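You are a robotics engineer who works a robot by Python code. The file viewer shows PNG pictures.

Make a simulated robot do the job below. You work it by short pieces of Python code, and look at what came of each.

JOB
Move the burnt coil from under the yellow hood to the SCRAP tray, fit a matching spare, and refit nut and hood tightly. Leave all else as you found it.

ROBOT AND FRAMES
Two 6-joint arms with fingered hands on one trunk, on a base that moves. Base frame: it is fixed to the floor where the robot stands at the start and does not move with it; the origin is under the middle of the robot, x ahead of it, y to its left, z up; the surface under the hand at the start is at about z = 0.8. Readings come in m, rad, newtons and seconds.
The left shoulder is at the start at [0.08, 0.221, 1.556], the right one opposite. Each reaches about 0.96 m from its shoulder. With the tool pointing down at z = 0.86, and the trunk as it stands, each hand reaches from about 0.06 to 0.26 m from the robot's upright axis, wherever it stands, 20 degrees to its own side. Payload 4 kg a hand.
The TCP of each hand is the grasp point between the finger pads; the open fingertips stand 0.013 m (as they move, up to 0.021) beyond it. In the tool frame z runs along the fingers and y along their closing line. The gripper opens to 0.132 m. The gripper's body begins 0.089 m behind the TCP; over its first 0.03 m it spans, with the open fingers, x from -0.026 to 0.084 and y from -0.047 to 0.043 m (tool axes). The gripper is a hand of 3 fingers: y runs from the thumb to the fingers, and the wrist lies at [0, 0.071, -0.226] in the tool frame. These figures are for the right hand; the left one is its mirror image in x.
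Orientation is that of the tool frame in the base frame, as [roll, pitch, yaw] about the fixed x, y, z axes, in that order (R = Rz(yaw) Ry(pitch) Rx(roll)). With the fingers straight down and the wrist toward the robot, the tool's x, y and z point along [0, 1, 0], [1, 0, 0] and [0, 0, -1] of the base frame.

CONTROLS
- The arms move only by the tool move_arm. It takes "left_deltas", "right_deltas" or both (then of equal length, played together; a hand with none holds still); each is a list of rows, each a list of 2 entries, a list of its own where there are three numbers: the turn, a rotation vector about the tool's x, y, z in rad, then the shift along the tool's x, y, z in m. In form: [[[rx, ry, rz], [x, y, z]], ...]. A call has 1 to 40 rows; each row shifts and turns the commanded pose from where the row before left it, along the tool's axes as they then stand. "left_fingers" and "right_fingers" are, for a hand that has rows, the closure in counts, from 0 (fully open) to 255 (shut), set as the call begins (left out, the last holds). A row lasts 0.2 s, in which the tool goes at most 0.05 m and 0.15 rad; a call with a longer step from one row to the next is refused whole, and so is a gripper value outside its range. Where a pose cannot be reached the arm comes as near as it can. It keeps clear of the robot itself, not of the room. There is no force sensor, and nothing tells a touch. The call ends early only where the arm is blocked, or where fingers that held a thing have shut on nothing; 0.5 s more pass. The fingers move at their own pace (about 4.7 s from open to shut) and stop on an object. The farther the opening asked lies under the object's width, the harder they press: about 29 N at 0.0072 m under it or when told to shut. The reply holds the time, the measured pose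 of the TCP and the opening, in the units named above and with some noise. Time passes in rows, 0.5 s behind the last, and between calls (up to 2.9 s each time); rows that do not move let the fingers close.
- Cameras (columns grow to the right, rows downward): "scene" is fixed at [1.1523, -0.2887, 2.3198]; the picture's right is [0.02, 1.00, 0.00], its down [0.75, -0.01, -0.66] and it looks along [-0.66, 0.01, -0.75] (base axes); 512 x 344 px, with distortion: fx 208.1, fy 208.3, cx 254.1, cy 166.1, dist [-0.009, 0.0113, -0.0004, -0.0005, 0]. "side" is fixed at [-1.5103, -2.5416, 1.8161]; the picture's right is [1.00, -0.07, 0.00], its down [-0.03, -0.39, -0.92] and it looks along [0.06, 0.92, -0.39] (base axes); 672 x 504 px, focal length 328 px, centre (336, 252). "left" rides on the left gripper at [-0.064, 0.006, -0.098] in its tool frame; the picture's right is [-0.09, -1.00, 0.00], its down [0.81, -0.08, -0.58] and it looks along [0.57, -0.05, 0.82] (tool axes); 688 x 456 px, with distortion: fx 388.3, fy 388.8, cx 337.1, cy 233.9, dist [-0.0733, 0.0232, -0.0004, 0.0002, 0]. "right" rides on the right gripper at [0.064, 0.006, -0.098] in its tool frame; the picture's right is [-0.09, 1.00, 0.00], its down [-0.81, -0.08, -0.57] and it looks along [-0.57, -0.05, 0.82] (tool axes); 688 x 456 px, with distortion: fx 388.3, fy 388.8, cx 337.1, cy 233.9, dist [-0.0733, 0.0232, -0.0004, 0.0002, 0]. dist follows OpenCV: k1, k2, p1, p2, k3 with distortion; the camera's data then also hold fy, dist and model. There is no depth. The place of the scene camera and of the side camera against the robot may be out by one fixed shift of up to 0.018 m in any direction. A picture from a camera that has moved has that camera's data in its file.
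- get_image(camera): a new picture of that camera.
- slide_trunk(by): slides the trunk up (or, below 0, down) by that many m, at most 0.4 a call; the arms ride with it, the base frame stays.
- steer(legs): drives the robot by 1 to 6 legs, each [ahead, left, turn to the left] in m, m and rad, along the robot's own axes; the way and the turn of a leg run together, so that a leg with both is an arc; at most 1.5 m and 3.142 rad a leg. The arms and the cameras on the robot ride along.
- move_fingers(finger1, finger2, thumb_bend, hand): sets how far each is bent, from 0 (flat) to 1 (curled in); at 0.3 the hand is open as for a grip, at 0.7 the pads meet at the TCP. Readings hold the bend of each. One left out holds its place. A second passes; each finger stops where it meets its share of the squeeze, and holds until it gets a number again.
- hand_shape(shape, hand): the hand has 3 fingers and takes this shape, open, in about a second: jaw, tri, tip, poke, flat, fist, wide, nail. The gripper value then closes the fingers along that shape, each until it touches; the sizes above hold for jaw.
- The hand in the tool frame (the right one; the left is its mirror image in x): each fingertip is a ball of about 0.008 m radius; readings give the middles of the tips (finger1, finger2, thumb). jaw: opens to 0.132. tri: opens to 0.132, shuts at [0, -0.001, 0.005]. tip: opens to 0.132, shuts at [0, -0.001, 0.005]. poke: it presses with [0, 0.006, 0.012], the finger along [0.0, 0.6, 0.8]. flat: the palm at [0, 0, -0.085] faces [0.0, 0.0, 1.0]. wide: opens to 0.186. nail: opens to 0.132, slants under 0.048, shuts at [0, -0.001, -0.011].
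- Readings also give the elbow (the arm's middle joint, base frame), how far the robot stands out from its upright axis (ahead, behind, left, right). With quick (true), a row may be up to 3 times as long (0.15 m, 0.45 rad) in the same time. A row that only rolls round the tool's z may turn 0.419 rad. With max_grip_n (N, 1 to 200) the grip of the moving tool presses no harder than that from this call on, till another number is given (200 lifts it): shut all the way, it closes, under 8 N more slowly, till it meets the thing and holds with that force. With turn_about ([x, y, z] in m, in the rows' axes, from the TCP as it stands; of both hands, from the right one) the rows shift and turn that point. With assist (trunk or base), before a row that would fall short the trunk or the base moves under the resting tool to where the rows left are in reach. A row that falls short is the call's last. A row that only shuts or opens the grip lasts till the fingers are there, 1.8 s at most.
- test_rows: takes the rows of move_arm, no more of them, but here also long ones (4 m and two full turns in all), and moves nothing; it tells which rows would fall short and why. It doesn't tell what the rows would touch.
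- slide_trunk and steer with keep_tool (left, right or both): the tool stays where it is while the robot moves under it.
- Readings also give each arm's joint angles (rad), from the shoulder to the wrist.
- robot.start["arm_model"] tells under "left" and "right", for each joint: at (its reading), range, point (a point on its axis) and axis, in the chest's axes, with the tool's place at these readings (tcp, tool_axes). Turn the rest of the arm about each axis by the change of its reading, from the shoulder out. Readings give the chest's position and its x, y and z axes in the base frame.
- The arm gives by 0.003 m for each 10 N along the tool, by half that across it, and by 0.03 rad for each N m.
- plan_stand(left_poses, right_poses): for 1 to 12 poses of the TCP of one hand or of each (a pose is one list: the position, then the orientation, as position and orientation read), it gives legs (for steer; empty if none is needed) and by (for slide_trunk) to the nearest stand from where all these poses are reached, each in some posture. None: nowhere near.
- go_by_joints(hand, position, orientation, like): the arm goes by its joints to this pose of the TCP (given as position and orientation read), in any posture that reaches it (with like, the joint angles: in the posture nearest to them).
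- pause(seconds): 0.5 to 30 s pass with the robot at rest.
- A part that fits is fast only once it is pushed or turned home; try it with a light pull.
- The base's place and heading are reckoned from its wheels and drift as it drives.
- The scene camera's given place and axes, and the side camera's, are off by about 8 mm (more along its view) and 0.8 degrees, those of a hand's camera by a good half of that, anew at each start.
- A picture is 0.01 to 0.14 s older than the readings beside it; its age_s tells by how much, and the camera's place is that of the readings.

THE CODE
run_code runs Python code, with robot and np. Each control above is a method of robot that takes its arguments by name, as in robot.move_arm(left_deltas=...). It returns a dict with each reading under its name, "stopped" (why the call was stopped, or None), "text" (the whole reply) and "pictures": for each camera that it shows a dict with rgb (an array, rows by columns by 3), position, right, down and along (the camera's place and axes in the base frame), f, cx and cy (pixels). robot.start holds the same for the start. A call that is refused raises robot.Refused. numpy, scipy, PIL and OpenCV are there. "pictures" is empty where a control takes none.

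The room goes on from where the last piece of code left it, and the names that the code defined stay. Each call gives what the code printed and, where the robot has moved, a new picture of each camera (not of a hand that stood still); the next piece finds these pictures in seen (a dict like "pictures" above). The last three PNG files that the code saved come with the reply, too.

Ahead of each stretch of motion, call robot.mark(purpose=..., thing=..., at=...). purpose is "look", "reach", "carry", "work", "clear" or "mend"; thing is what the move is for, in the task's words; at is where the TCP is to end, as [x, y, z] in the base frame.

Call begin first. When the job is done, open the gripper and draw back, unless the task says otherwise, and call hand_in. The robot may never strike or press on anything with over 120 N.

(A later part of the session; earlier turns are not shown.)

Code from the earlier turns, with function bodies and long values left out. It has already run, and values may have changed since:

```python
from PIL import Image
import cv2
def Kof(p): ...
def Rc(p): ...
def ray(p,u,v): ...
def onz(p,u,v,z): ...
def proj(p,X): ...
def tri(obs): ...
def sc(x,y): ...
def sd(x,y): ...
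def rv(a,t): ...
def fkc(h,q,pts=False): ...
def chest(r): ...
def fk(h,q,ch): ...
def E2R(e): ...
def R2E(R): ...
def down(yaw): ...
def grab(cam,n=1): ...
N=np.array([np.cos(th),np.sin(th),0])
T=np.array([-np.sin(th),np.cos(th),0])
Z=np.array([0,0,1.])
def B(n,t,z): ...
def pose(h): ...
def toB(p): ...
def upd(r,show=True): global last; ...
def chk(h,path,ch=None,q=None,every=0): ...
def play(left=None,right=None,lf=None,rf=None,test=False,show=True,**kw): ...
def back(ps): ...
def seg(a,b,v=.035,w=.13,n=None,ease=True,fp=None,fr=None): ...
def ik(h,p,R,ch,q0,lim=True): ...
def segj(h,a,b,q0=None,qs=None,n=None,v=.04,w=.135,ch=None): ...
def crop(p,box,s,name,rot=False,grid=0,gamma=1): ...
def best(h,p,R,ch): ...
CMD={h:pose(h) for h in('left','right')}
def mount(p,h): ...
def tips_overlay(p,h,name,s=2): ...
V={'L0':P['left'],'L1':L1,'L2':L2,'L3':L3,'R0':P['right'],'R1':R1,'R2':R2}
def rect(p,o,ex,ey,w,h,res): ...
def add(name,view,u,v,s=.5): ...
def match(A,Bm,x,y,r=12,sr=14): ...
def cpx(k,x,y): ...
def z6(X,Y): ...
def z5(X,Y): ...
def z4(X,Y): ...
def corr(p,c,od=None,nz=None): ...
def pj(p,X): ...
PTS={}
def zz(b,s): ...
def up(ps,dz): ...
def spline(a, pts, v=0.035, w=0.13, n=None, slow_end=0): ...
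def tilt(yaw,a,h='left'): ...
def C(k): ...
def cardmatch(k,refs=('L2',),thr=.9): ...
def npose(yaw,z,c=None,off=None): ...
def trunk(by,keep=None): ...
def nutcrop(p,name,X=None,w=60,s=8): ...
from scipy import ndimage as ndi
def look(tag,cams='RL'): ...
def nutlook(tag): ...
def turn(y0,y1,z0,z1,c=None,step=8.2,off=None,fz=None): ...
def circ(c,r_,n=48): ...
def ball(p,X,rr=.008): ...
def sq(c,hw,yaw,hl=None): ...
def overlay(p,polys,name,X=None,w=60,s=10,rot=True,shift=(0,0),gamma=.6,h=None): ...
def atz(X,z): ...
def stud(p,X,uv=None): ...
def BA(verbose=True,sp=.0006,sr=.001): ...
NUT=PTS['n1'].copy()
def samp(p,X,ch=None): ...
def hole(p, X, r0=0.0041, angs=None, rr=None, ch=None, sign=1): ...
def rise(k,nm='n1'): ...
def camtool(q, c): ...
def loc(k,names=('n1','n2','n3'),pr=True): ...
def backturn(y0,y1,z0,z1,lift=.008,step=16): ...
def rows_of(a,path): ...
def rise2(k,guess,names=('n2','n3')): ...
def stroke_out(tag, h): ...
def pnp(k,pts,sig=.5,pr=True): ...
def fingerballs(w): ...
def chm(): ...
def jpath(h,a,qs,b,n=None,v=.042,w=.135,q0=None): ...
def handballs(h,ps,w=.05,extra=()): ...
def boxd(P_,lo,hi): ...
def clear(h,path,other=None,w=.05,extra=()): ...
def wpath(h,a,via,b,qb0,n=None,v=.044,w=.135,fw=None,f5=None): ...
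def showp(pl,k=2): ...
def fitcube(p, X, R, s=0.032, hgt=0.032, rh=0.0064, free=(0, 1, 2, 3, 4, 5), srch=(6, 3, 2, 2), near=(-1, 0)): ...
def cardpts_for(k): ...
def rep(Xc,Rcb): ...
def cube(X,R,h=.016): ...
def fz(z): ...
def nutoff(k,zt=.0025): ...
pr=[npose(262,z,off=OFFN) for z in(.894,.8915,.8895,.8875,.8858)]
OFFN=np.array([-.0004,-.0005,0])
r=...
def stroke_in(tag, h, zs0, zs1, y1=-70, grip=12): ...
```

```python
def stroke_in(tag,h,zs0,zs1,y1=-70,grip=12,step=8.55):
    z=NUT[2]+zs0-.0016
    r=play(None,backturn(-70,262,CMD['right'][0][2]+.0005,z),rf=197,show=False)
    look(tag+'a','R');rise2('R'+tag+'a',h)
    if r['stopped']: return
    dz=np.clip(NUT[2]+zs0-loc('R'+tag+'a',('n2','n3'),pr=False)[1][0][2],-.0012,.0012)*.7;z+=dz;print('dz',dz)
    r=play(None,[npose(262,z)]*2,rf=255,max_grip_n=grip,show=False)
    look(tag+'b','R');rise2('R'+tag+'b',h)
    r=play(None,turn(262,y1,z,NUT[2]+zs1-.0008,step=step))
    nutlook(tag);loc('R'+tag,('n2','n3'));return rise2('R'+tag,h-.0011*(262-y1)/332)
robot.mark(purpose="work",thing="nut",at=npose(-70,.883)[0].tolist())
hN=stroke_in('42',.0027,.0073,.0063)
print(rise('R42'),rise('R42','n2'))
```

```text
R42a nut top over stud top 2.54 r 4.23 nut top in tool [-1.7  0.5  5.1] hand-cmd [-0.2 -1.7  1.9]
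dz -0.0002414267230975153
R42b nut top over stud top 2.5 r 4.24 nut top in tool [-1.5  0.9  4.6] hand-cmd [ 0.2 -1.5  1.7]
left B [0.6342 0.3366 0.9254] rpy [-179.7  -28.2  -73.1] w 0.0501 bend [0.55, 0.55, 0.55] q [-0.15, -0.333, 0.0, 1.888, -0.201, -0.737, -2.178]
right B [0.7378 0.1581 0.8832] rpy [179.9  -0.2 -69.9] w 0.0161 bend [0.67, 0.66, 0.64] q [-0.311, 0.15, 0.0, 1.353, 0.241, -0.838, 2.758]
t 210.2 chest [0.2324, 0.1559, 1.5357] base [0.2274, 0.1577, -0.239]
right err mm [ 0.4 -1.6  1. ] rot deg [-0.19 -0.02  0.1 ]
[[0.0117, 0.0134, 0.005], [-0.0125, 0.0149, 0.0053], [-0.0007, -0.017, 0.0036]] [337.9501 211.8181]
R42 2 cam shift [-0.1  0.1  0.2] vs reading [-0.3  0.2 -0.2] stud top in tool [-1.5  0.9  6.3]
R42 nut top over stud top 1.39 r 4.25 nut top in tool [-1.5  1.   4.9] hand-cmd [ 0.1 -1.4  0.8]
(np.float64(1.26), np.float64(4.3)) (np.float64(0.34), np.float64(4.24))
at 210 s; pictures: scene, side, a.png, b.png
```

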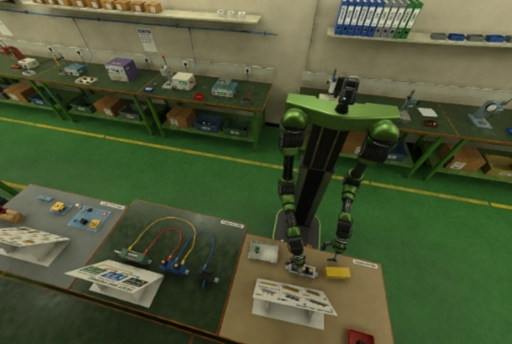

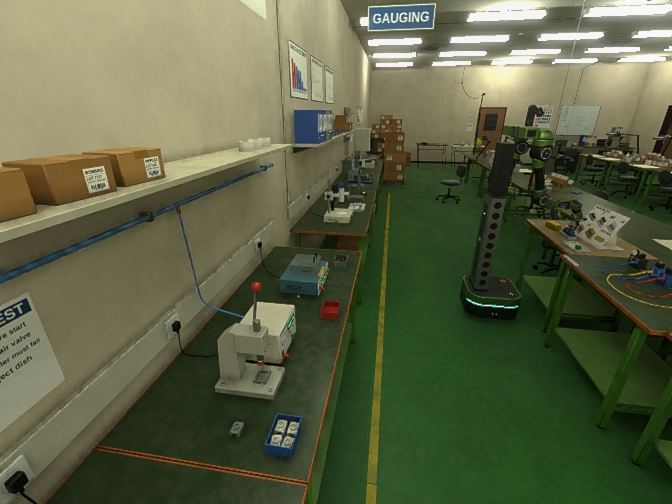

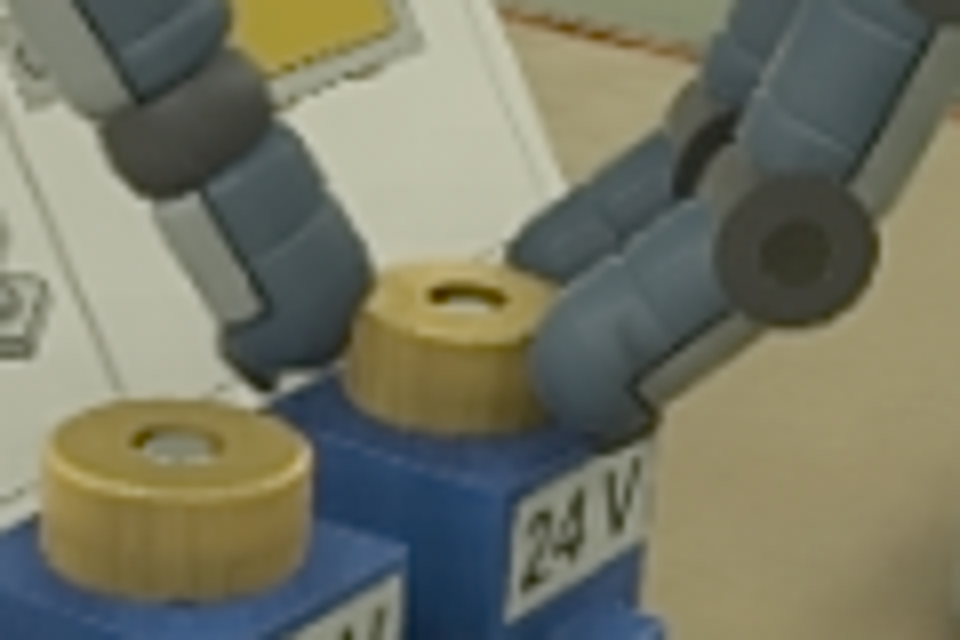

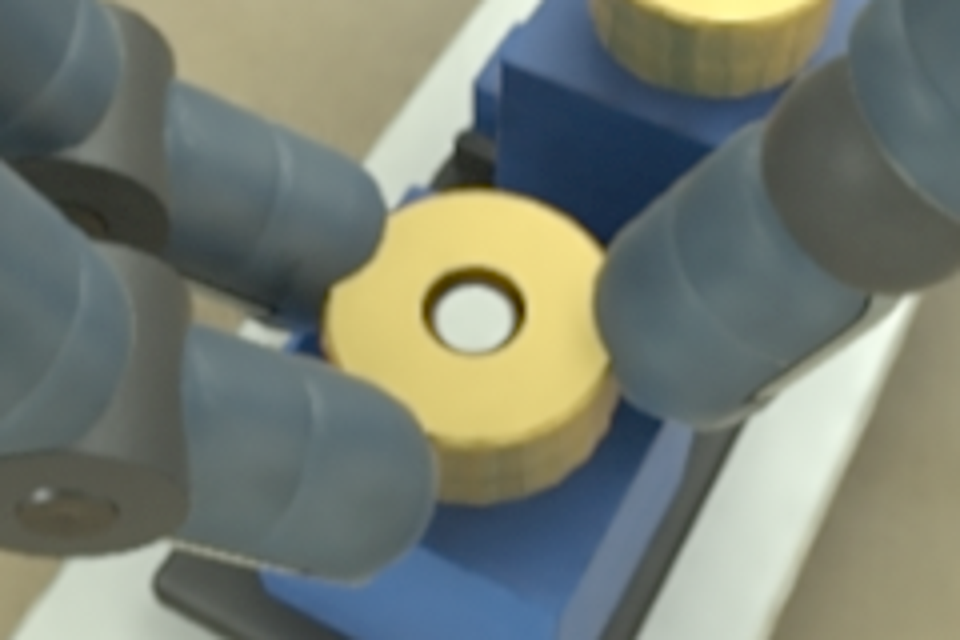

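```python
NC=NUT+B(.0006,.001,0)
robot.mark(purpose="work",thing="nut",at=npose(40,.8825)[0].tolist())
hN=stroke_in('43',.0013,.0065,.0057,y1=45,step=7)
print(rise('R43'),rise('R43','n2'))
```

```text
R43a nut top over stud top 1.38 r 4.27 nut top in tool [-0.4 -0.1  6. ] hand-cmd [-1.  -0.5  2.5]
dz -0.0006102074440490268
R43b nut top over stud top 1.7 r 4.23 nut top in tool [-0.7  0.4  4.5] hand-cmd [-0.5 -0.7  1.9]
left B [0.6341 0.3369 0.9253] rpy [-179.7  -28.2  -73. ] w 0.0501 bend [0.55, 0.55, 0.55] q [-0.15, -0.335, 0.0, 1.89, -0.201, -0.737, -2.178]
right B [0.7362 0.1603 0.8825] rpy [180.    0.3  44.7] w 0.0139 bend [0.67, 0.67, 0.65] q [-0.253, 0.539, 0.0, 0.775, 0.49, -1.812, 0.796]
t 225.3 chest [0.2337, 0.1572, 1.5353] base [0.2275, 0.1577, -0.239]
right err mm [ 0.4 -0.1  0.9] rot deg [-0.31  0.15 -0.31]
[[0.012, 0.0119, 0.0048], [-0.0113, 0.0122, 0.0051], [-0.0004, -0.0168, 0.0033]] [337.8334 210.1121]
R43 1 cam shift [-0.6  0.3  0.2] vs reading [-1. -0.  0.] stud top in tool [-0.7  1.2  5.8]
R43 nut top over stud top 0.49 r 4.26 nut top in tool [-0.7  1.1  5.3] hand-cmd [-0.6 -0.1  0.9]
(np.float64(0.65), np.float64(4.29)) (np.float64(0.51), np.float64(4.34))
at 225 s; pictures: scene, right, side, a.png, b.png
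```

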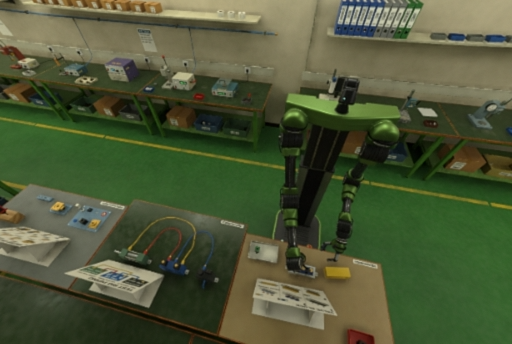

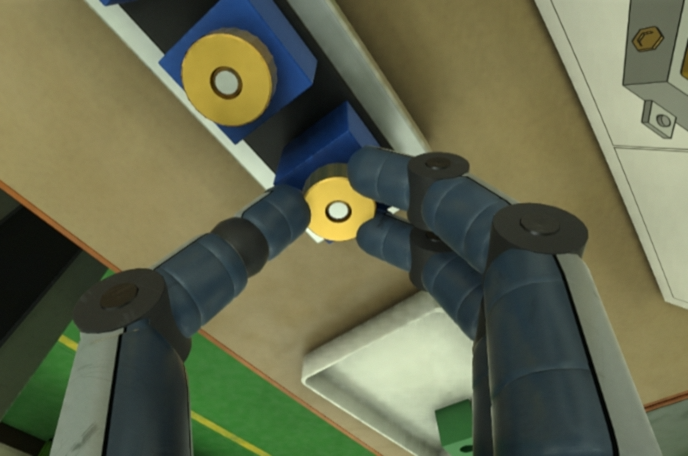

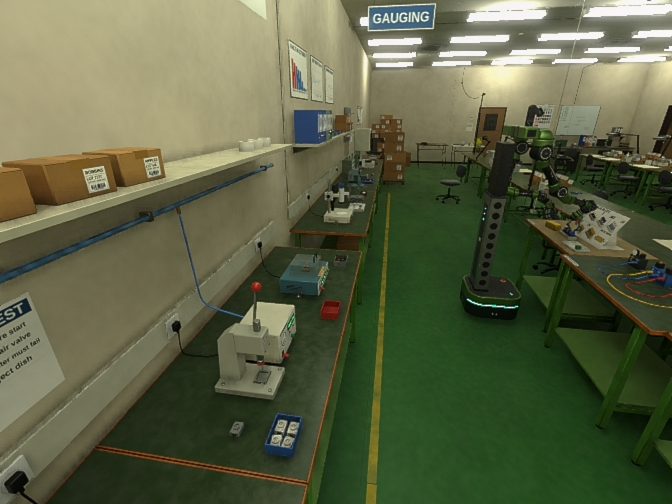

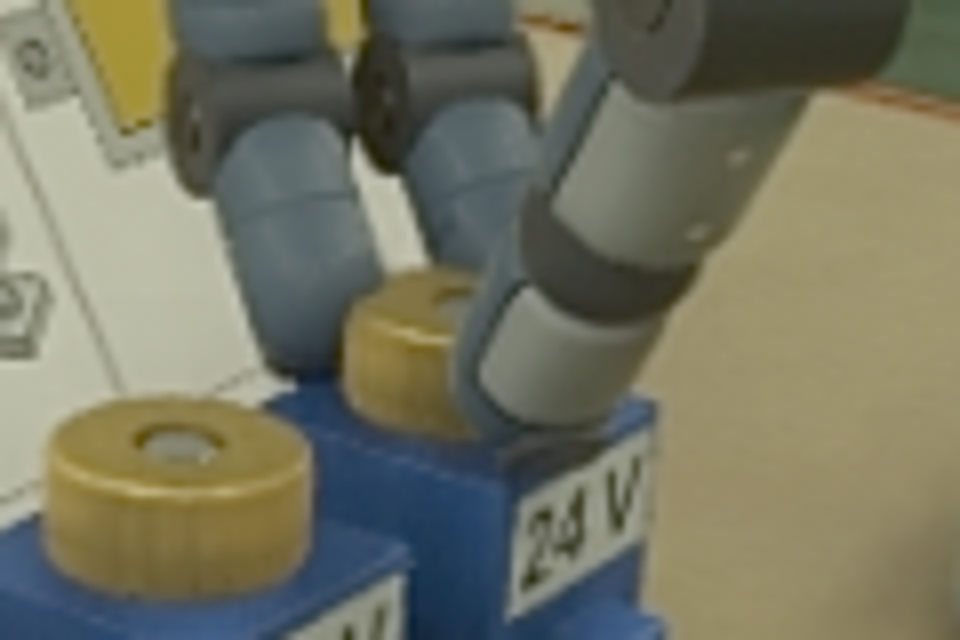

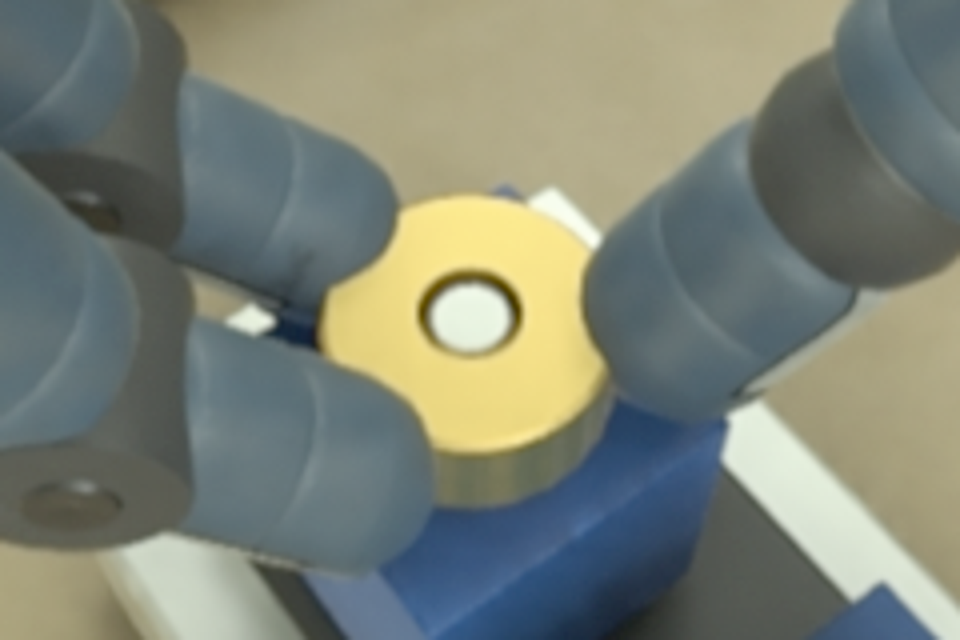

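```python
z=CMD['right'][0][2]
robot.mark(purpose="work",thing="nut",at=npose(-15,z)[0].tolist())
r=play(None,turn(45,-12,z,z-.0002,step=5))
nutlook('44');loc('R44');print(rise('R44'),rise('R44','n2'))
def unwrap(k,top=.0004,nm='n1',names=('n1','n2','n3')):
    p,_=loc(k,names,pr=False);X=PTS[nm];A=np.radians(np.arange(0,360,.5));zs=np.linspace(top-.0012,top-.009,40)
    D_=np.cos(A)[:,None]*N+np.sin(A)[:,None]*T;G=X+D_[None]*.0121+zs[:,None,None]*Z
    v=samp(p,G.reshape(-1,3)).reshape(40,-1);d=p['position']-X;d[2]=0;d/=np.linalg.norm(d);vis=D_@d>.4
    v=v/ndi.gaussian_filter(v,(0,16))-1;v[:,~vis]=0;return v
U={k:unwrap(k) for k in('R5','R43','R44')};U.update({k:unwrap(k,names=('n2','n3')) for k in('L9','L43','L44')})
Image.fromarray(np.clip(128+900*np.vstack([np.vstack([u,np.ones((2,720))]) for u in U.values()]),0,255).astype(np.uint8)).resize((1440,504)).save('c.png')
```

```text
left B [0.6342 0.3368 0.9253] rpy [-179.7  -28.2  -73. ] w 0.0501 bend [0.55, 0.55, 0.55] q [-0.15, -0.335, 0.0, 1.888, -0.201, -0.737, -2.178]
right B [0.737  0.1598 0.882 ] rpy [-179.9   -0.1  -12.1] w 0.0139 bend [0.68, 0.67, 0.65] q [-0.211, 0.3, 0.0, 1.148, 0.705, -1.358, 1.628]
t 228.6 chest [0.2334, 0.1571, 1.5353] base [0.2275, 0.1577, -0.239]
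right err mm [ 0.6 -1.   0.6] rot deg [ 0.15 -0.05 -0.15]
[[0.012, 0.0119, 0.0048], [-0.0113, 0.0122, 0.0051], [-0.0004, -0.0168, 0.0033]] [336.4139 210.187 ]
R44 3 cam shift [-0.7  0.1  1.3] vs reading [-0.7 -0.1  0.3] stud top in tool [-0.5  0.6  5.6]
(np.float64(0.48), np.float64(4.27)) (np.float64(0.48), np.float64(4.28))
at 229 s; pictures: scene, right, side, a.png, b.png, c.png
```

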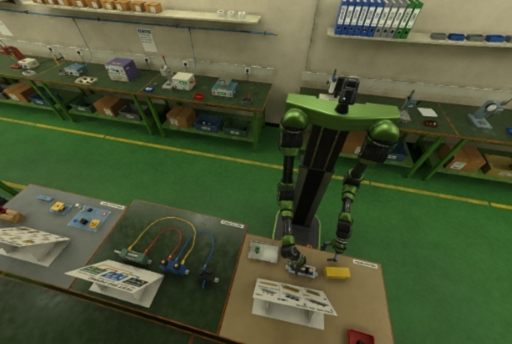

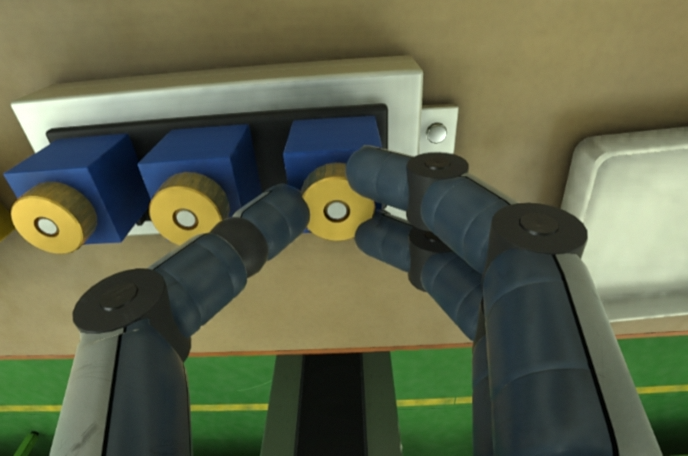

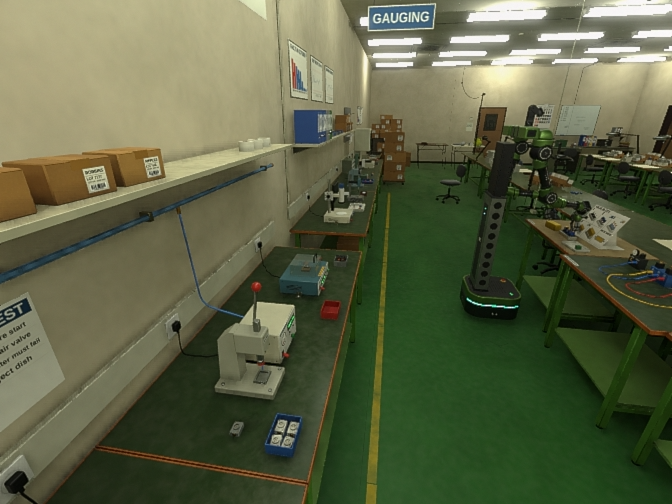

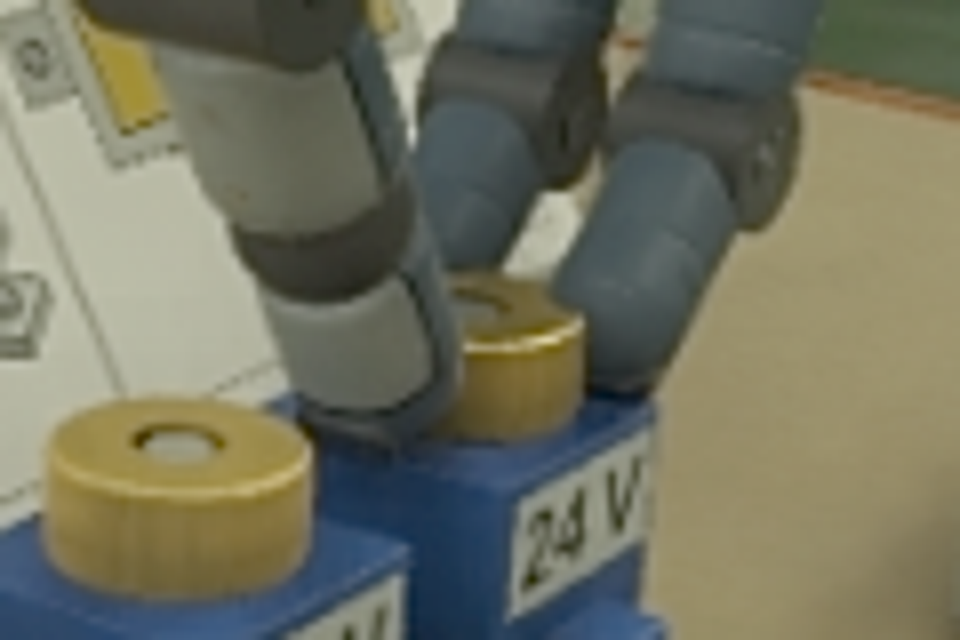

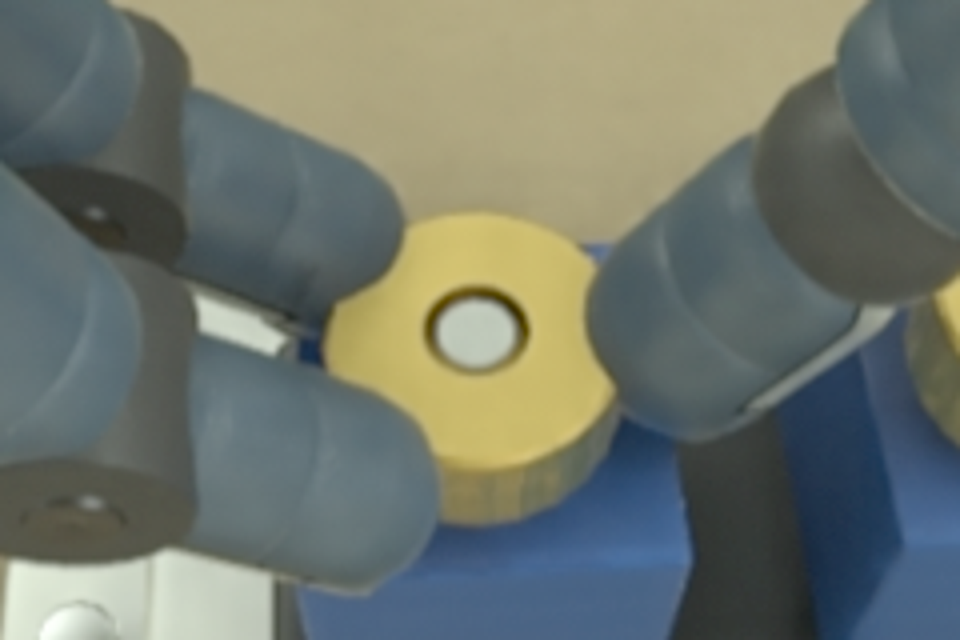

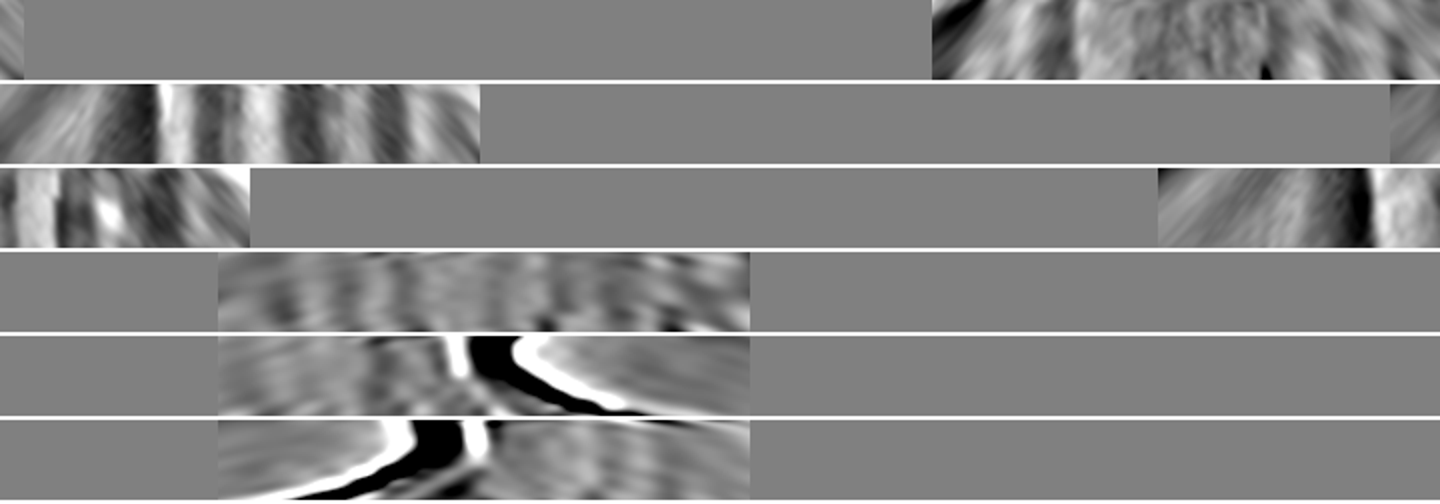

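```python
z=CMD['right'][0][2]
robot.mark(purpose="work",thing="nut",at=npose(-42,z)[0].tolist())
r=play(None,[npose(-12,z)]+turn(-12,-42,z,z,step=4),rf=255,max_grip_n=22)
nutlook('45');loc('R45');print(rise('R45'),rise('R45','n2'))
def strip(ks,name,box=(295,155,380,245),s=6):
    o=[]
    for k in ks:
        a=V[k]['rgb'][box[1]:box[3],box[0]:box[2]].astype(np.float32);a=cv2.resize(a,None,fx=s,fy=s,interpolation=cv2.INTER_CUBIC)
        o.append(np.clip(a+2*(a-cv2.GaussianBlur(a,(0,0),2*s))+20,0,255).astype(np.uint8))
    Image.fromarray(np.hstack(o)).save(name)
strip(['R43','R44','R45'],'c.png')
```

```text
left B [0.6339 0.3367 0.9254] rpy [-179.7  -28.2  -73. ] w 0.0501 bend [0.55, 0.55, 0.55] q [-0.15, -0.333, 0.0, 1.888, -0.201, -0.737, -2.178]
right B [0.7372 0.1596 0.882 ] rpy [180.    0.  -41.8] w 0.0139 bend [0.68, 0.68, 0.65] q [-0.246, 0.204, 0.0, 1.279, 0.581, -1.054, 2.121]
t 230.9 chest [0.2323, 0.1567, 1.535] base [0.2274, 0.1577, -0.239]
right err mm [ 0.3 -1.1  0.6] rot deg [-0.03  0.02  0.23]
[[0.0124, 0.0108, 0.0052], [-0.0121, 0.0117, 0.0053], [-0.0004, -0.0168, 0.0033]] [336.8245 210.0228]
R45 1 cam shift [-0.  -0.3 -0.1] vs reading [-1.2  0.2 -0.8] stud top in tool [0.3 0.8 4.5]
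Traceback (most recent call last):
  File "code77", line 5, in <module>
    nutlook('45');loc('R45');print(rise('R45'),rise('R45','n2'))
                                               ~~~~^^^^^^^^^^^^
  File "code37", line 16, in rise
    p,_=loc(k,pr=False);X=PTS[nm];c,r_=hole(p,X);s=onz(p,*stud(p,X),X[2]);d=X-p['position'];hd=np.linalg.norm(d[:2])
                                                   ~~~^^^^^^^^^^^^^^^^^^^
TypeError: Value after * must be an iterable, not NoneType
at 231 s; pictures: scene, right, side, a.png, b.png
```

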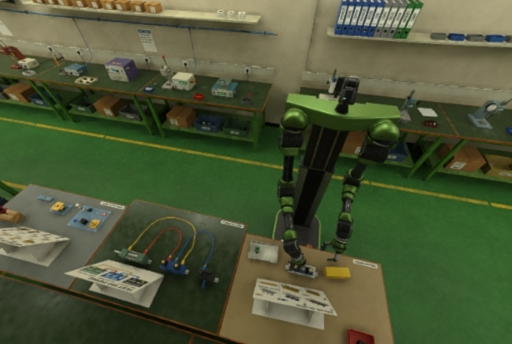

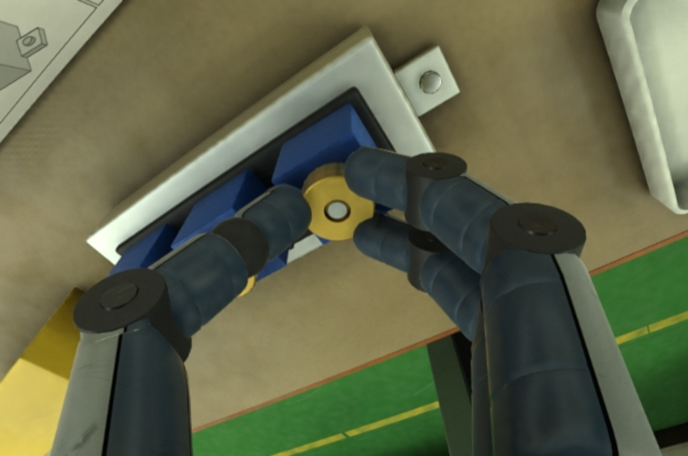

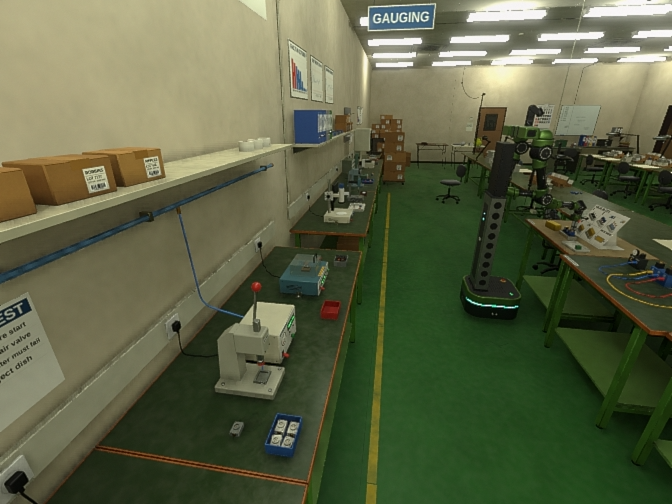

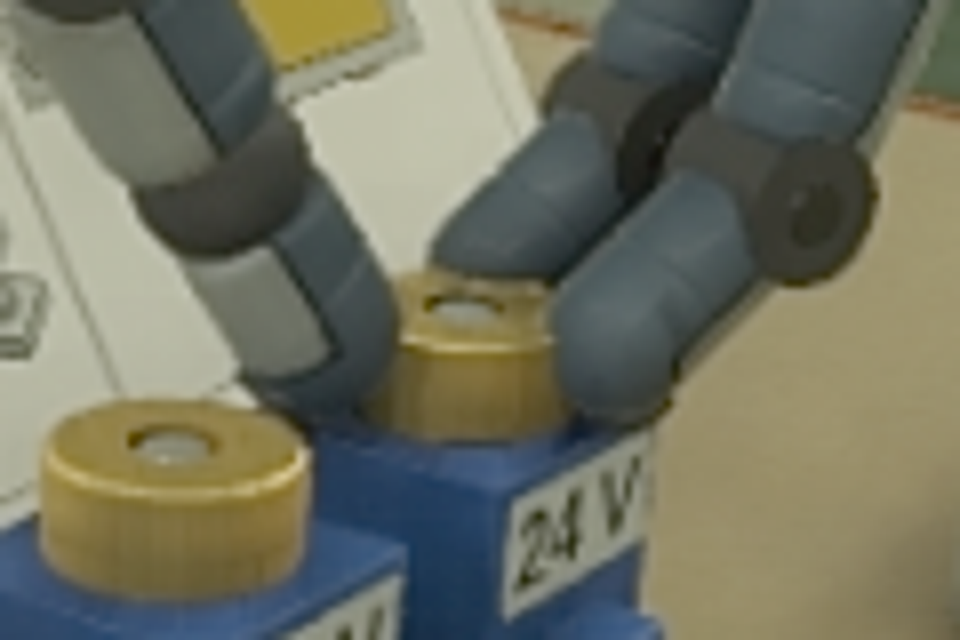

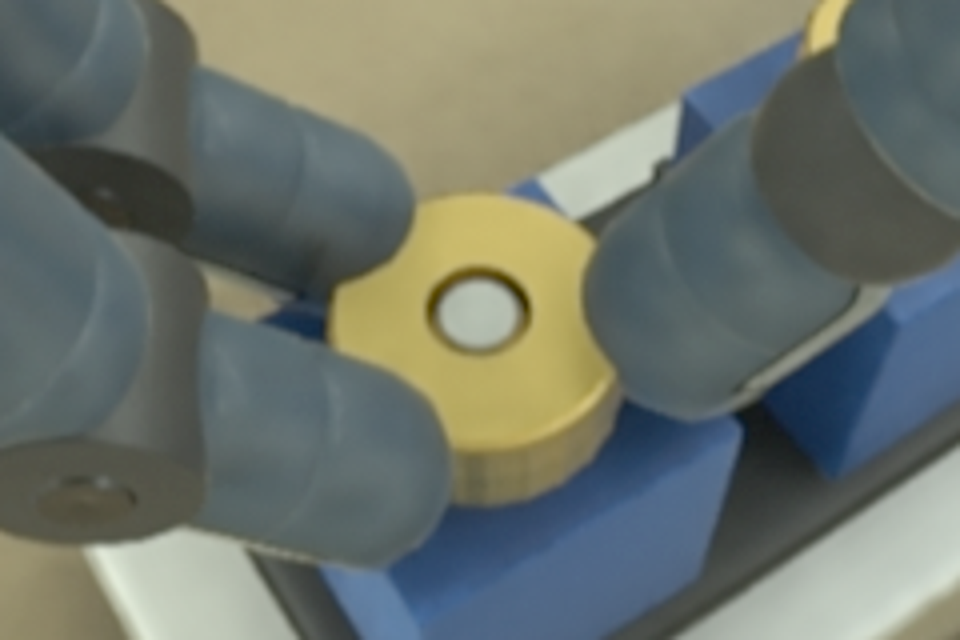

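```python
V['R45']=grab('right',12)
for k in('R5','R6','R11','R43','R44','R45'): print(k,rise(k))
def strip(ks,name,box=(295,155,380,245),s=6):
    o=[]
    for k in ks:
        a=V[k]['rgb'][box[1]:box[3],box[0]:box[2]].astype(np.float32);a=cv2.resize(a,None,fx=s,fy=s,interpolation=cv2.INTER_CUBIC)
        o.append(np.clip(a+2*(a-cv2.GaussianBlur(a,(0,0),2*s))+20,0,255).astype(np.uint8))
    Image.fromarray(np.hstack(o)).save(name)
strip(['R43','R44','R45'],'c.png')
def unwrapT(k,top):
    # side of the nut, by angle from the direction toward the camera
    p,_=loc(k,pr=False);X=PTS['n1'];d=p['position']-X;a0=np.arctan2(d[1],d[0]);A=a0+np.radians(np.arange(-75,75,.25));zs=np.linspace(top+.001,top-.012,50)
    D_=np.c_[np.cos(A),np.sin(A),0*A];v=samp(p,(X+D_[None]*.0122+zs[:,None,None]*Z).reshape(-1,3)).reshape(50,-1)
    return v/ndi.gaussian_filter(v,(0,30))-1,np.degrees(a0)
U=[unwrapT(k,t) for k,t in[('R5',.0004),('R43a',.0013),('R43b',.0013),('R43',.0006),('R44',.0005),('R45',.0004)]];print([round(u[1],1) for u in U])
Image.fromarray(np.clip(128+900*np.vstack([np.vstack([u,np.ones((2,600))]) for u,_ in U]),0,255).astype(np.uint8)).resize((1500,780),Image.BICUBIC).save('b.png')
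```

```text
R5 (np.float64(0.42), np.float64(4.27))
R6 (np.float64(0.45), np.float64(4.25))
R11 (np.float64(0.41), np.float64(4.26))
R43 (np.float64(0.65), np.float64(4.29))
R44 (np.float64(0.48), np.float64(4.27))
R45 (np.float64(0.44), np.float64(4.23))
[np.float64(-74.8), np.float64(-104.6), np.float64(-104.0), np.float64(39.5), np.float64(-18.1), np.float64(-47.5)]
at 231 s; pictures: c.png, b.png
```

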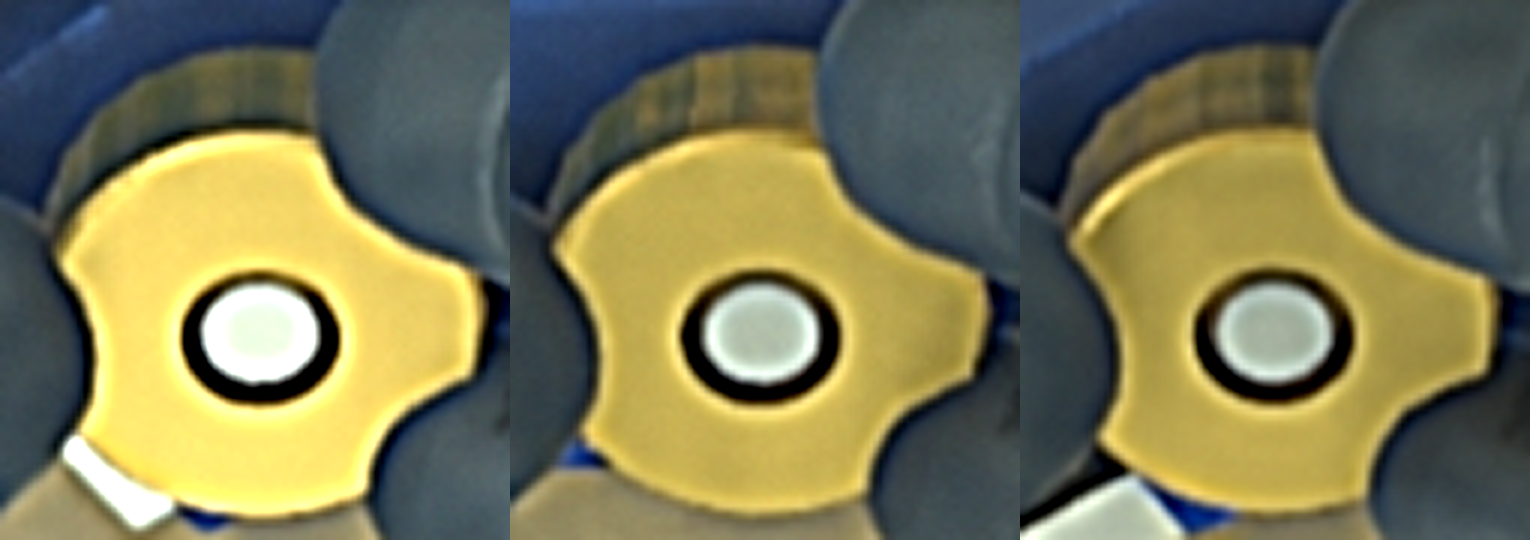

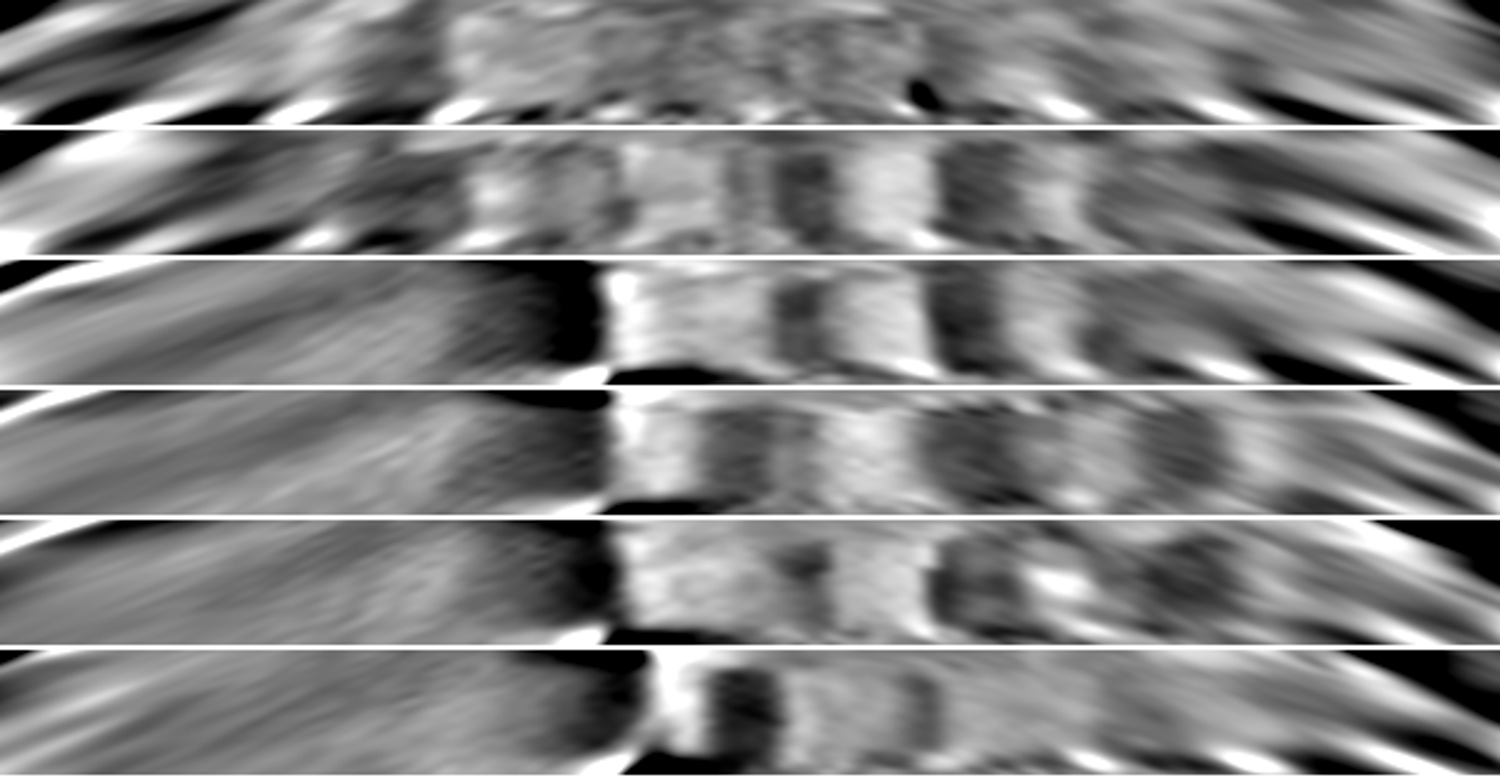

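```python
robot.mark(purpose="work",thing="nut",at=npose(-64.5,z)[0].tolist())
r=play(None,turn(-42,-64.5,z,z,step=4),rf=255,max_grip_n=28)
nutlook('46');V['R46']=grab('right',12);loc('R46');print(rise('R46'))
strip(['R44','R45','R46'],'c.png')
U=[unwrapT(k,t) for k,t in[('R5',.0004),('R43',.0006),('R44',.0005),('R45',.0004),('R46',.0004)]];print([round(u[1],1) for u in U])
Image.fromarray(np.clip(128+900*np.vstack([np.vstack([u,np.ones((2,600))]) for u,_ in U]),0,255).astype(np.uint8)).resize((1500,650),Image.BICUBIC).save('b.png')
```

```text
left B [0.6345 0.3368 0.9272] rpy [-179.7  -28.2  -73. ] w 0.0501 bend [0.55, 0.55, 0.55] q [-0.15, -0.333, 0.0, 1.888, -0.201, -0.737, -2.178]
right B [0.7373 0.1593 0.8824] rpy [179.8   0.1 -63.7] w 0.014 bend [0.68, 0.67, 0.65] q [-0.295, 0.162, 0.0, 1.335, 0.339, -0.873, 2.599]
t 232.6 chest [0.232, 0.1563, 1.535] base [0.2274, 0.1577, -0.239]
right err mm [ 0.2 -1.2  1. ] rot deg [-0.09  0.19  0.84]
[[0.0124, 0.0108, 0.0052], [-0.0119, 0.0132, 0.0045], [-0.0004, -0.0165, 0.0028]] [337.7879 211.0653]
R46 3 cam shift [-0.7 -0.1 -0.4] vs reading [-0.1 -0.2 -0.2] stud top in tool [-0.7  1.   5.5]
(np.float64(0.36), np.float64(4.25))
[np.float64(-74.8), np.float64(39.5), np.float64(-18.1), np.float64(-47.5), np.float64(-68.8)]
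at 233 s; pictures: scene, right, side, a.png, c.png, b.png
```

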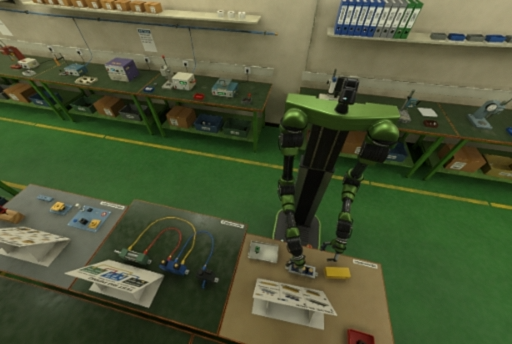

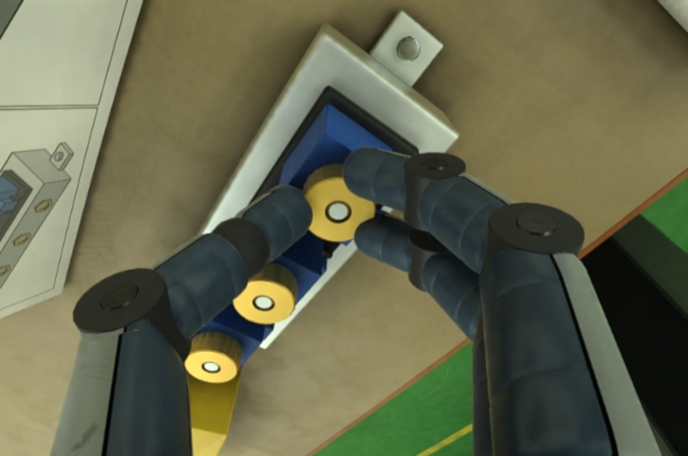

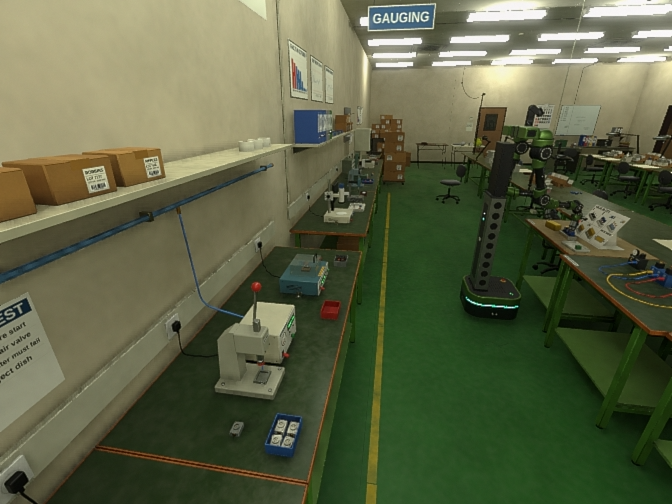

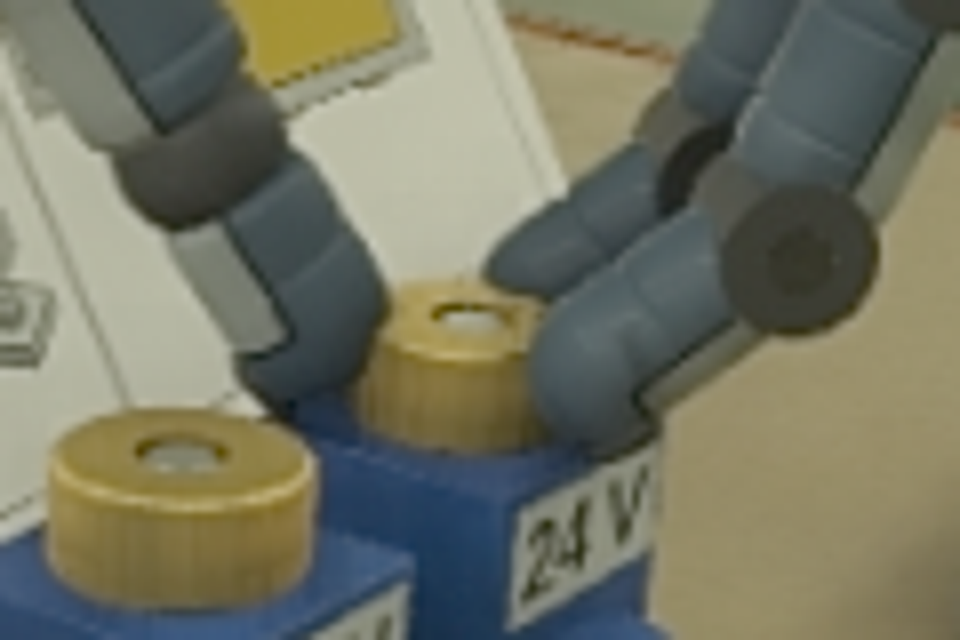

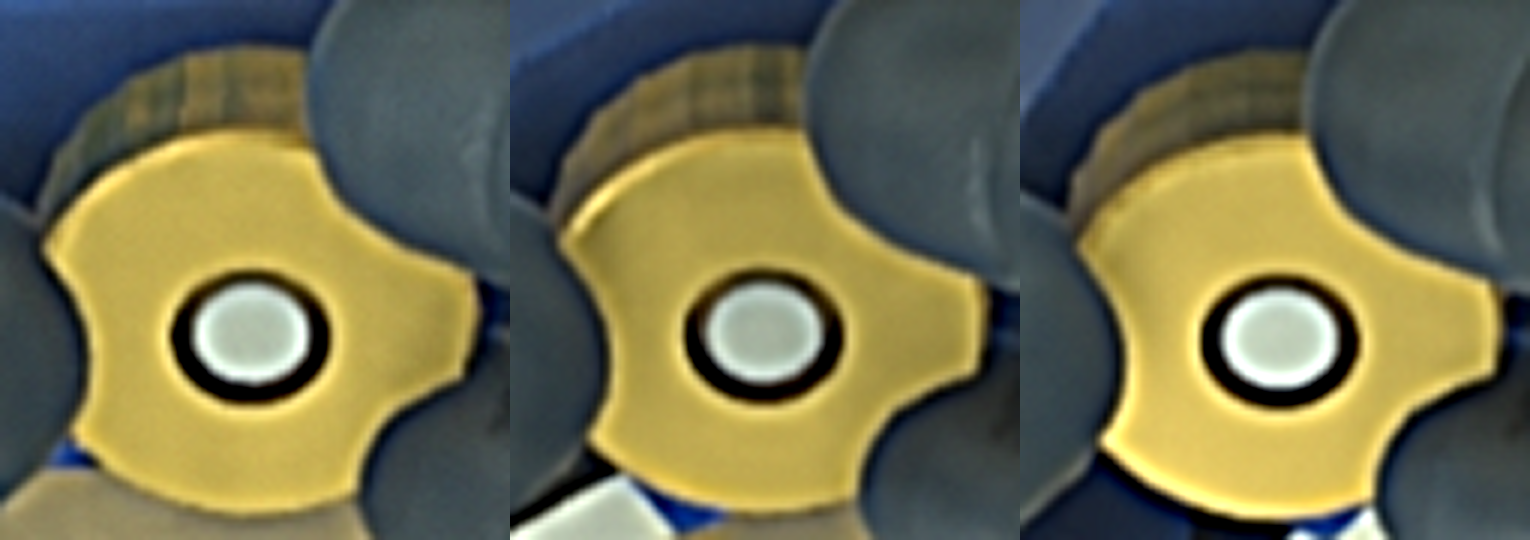

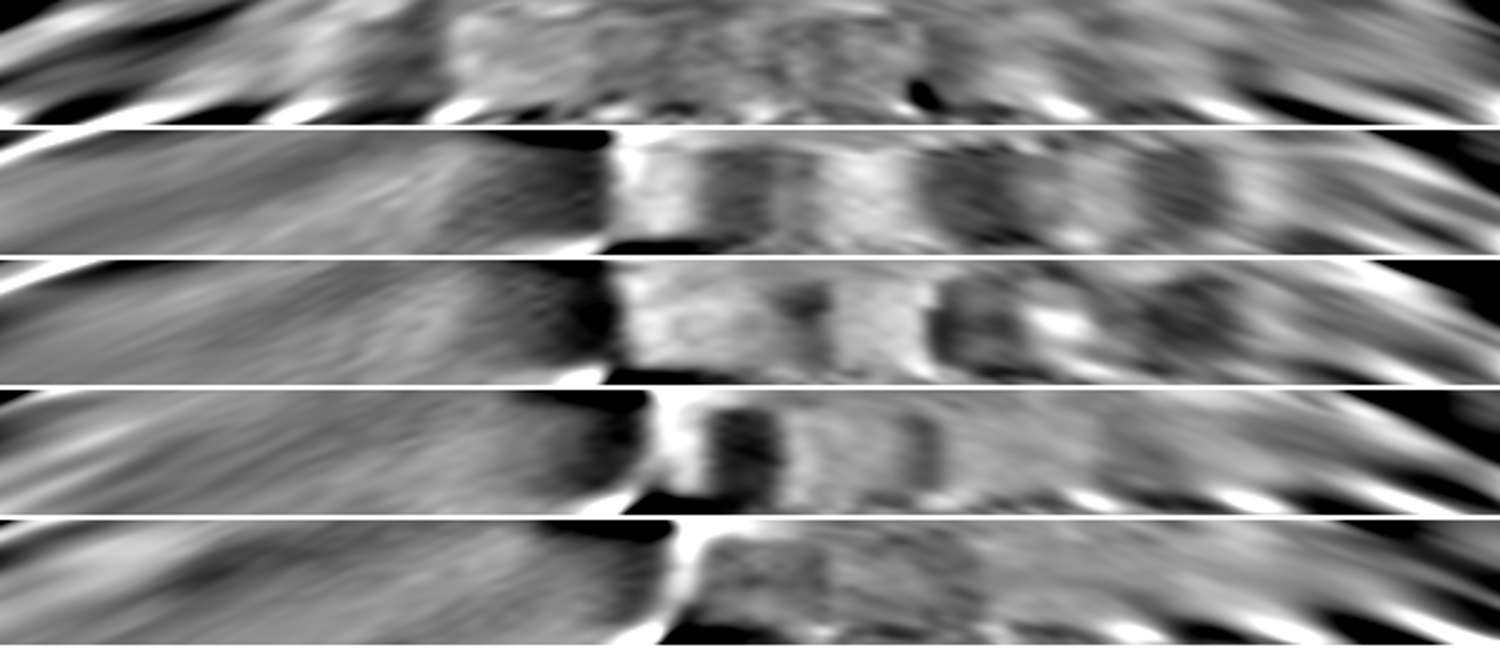

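```python
robot.mark(purpose="work",thing="nut",at=npose(-73.5,z)[0].tolist())
r=play(None,turn(-64.5,-73.5,z,z,step=4))
nutlook('47');V['R47']=grab('right',12);loc('R47');print(rise('R47'),rise('R47','n2'))
U=[unwrapT(k,t) for k,t in[('R5',.0004),('R45',.0004),('R46',.0004),('R47',.0004)]];print([round(u[1],1) for u in U])
for u,a0 in U:
    A=np.arange(-75,75,.25);s=u[41:48].mean(0);m=(A>2)&(A<62);ph=np.degrees(np.angle((s[m]*np.exp(2j*np.pi*A[m]/15)).sum()))/24;print('facet phase in room',round((ph+a0)%15,1))
Image.fromarray(np.clip(128+900*np.vstack([np.vstack([u,np.ones((2,600))]) for u,_ in U]),0,255).astype(np.uint8)).resize((1500,520),Image.BICUBIC).save('c.png')
```

```text
left B [0.6346 0.3368 0.9271] rpy [-179.7  -28.2  -73. ] w 0.0501 bend [0.55, 0.55, 0.55] q [-0.15, -0.333, 0.0, 1.888, -0.201, -0.737, -2.178]
right B [0.7376 0.159  0.8824] rpy [179.9  -0.1 -72.7] w 0.0141 bend [0.69, 0.67, 0.65] q [-0.319, 0.15, 0.0, 1.351, 0.192, -0.826, 2.834]
t 233.7 chest [0.2323, 0.1563, 1.535] base [0.2274, 0.1577, -0.239]
right err mm [ 0.4 -1.4  1. ] rot deg [-0.13  0.1   0.85]
[[0.0124, 0.0108, 0.0052], [-0.0119, 0.0132, 0.0045], [-0.0004, -0.0165, 0.0028]] [338.4269 212.0314]
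R47 3 cam shift [-0.3 -1.5  0.1] vs reading [-0.1 -0.3 -0.2] stud top in tool [-1.1  1.2  5.5]
(np.float64(0.29), np.float64(4.24)) (np.float64(0.31), np.float64(4.25))
[np.float64(-74.8), np.float64(-47.5), np.float64(-68.8), np.float64(-77.7)]
facet phase in room 1.9
facet phase in room 2.4
facet phase in room 14.2
facet phase in room 8.8
at 234 s; pictures: scene, right, side, a.png, b.png, c.png
```

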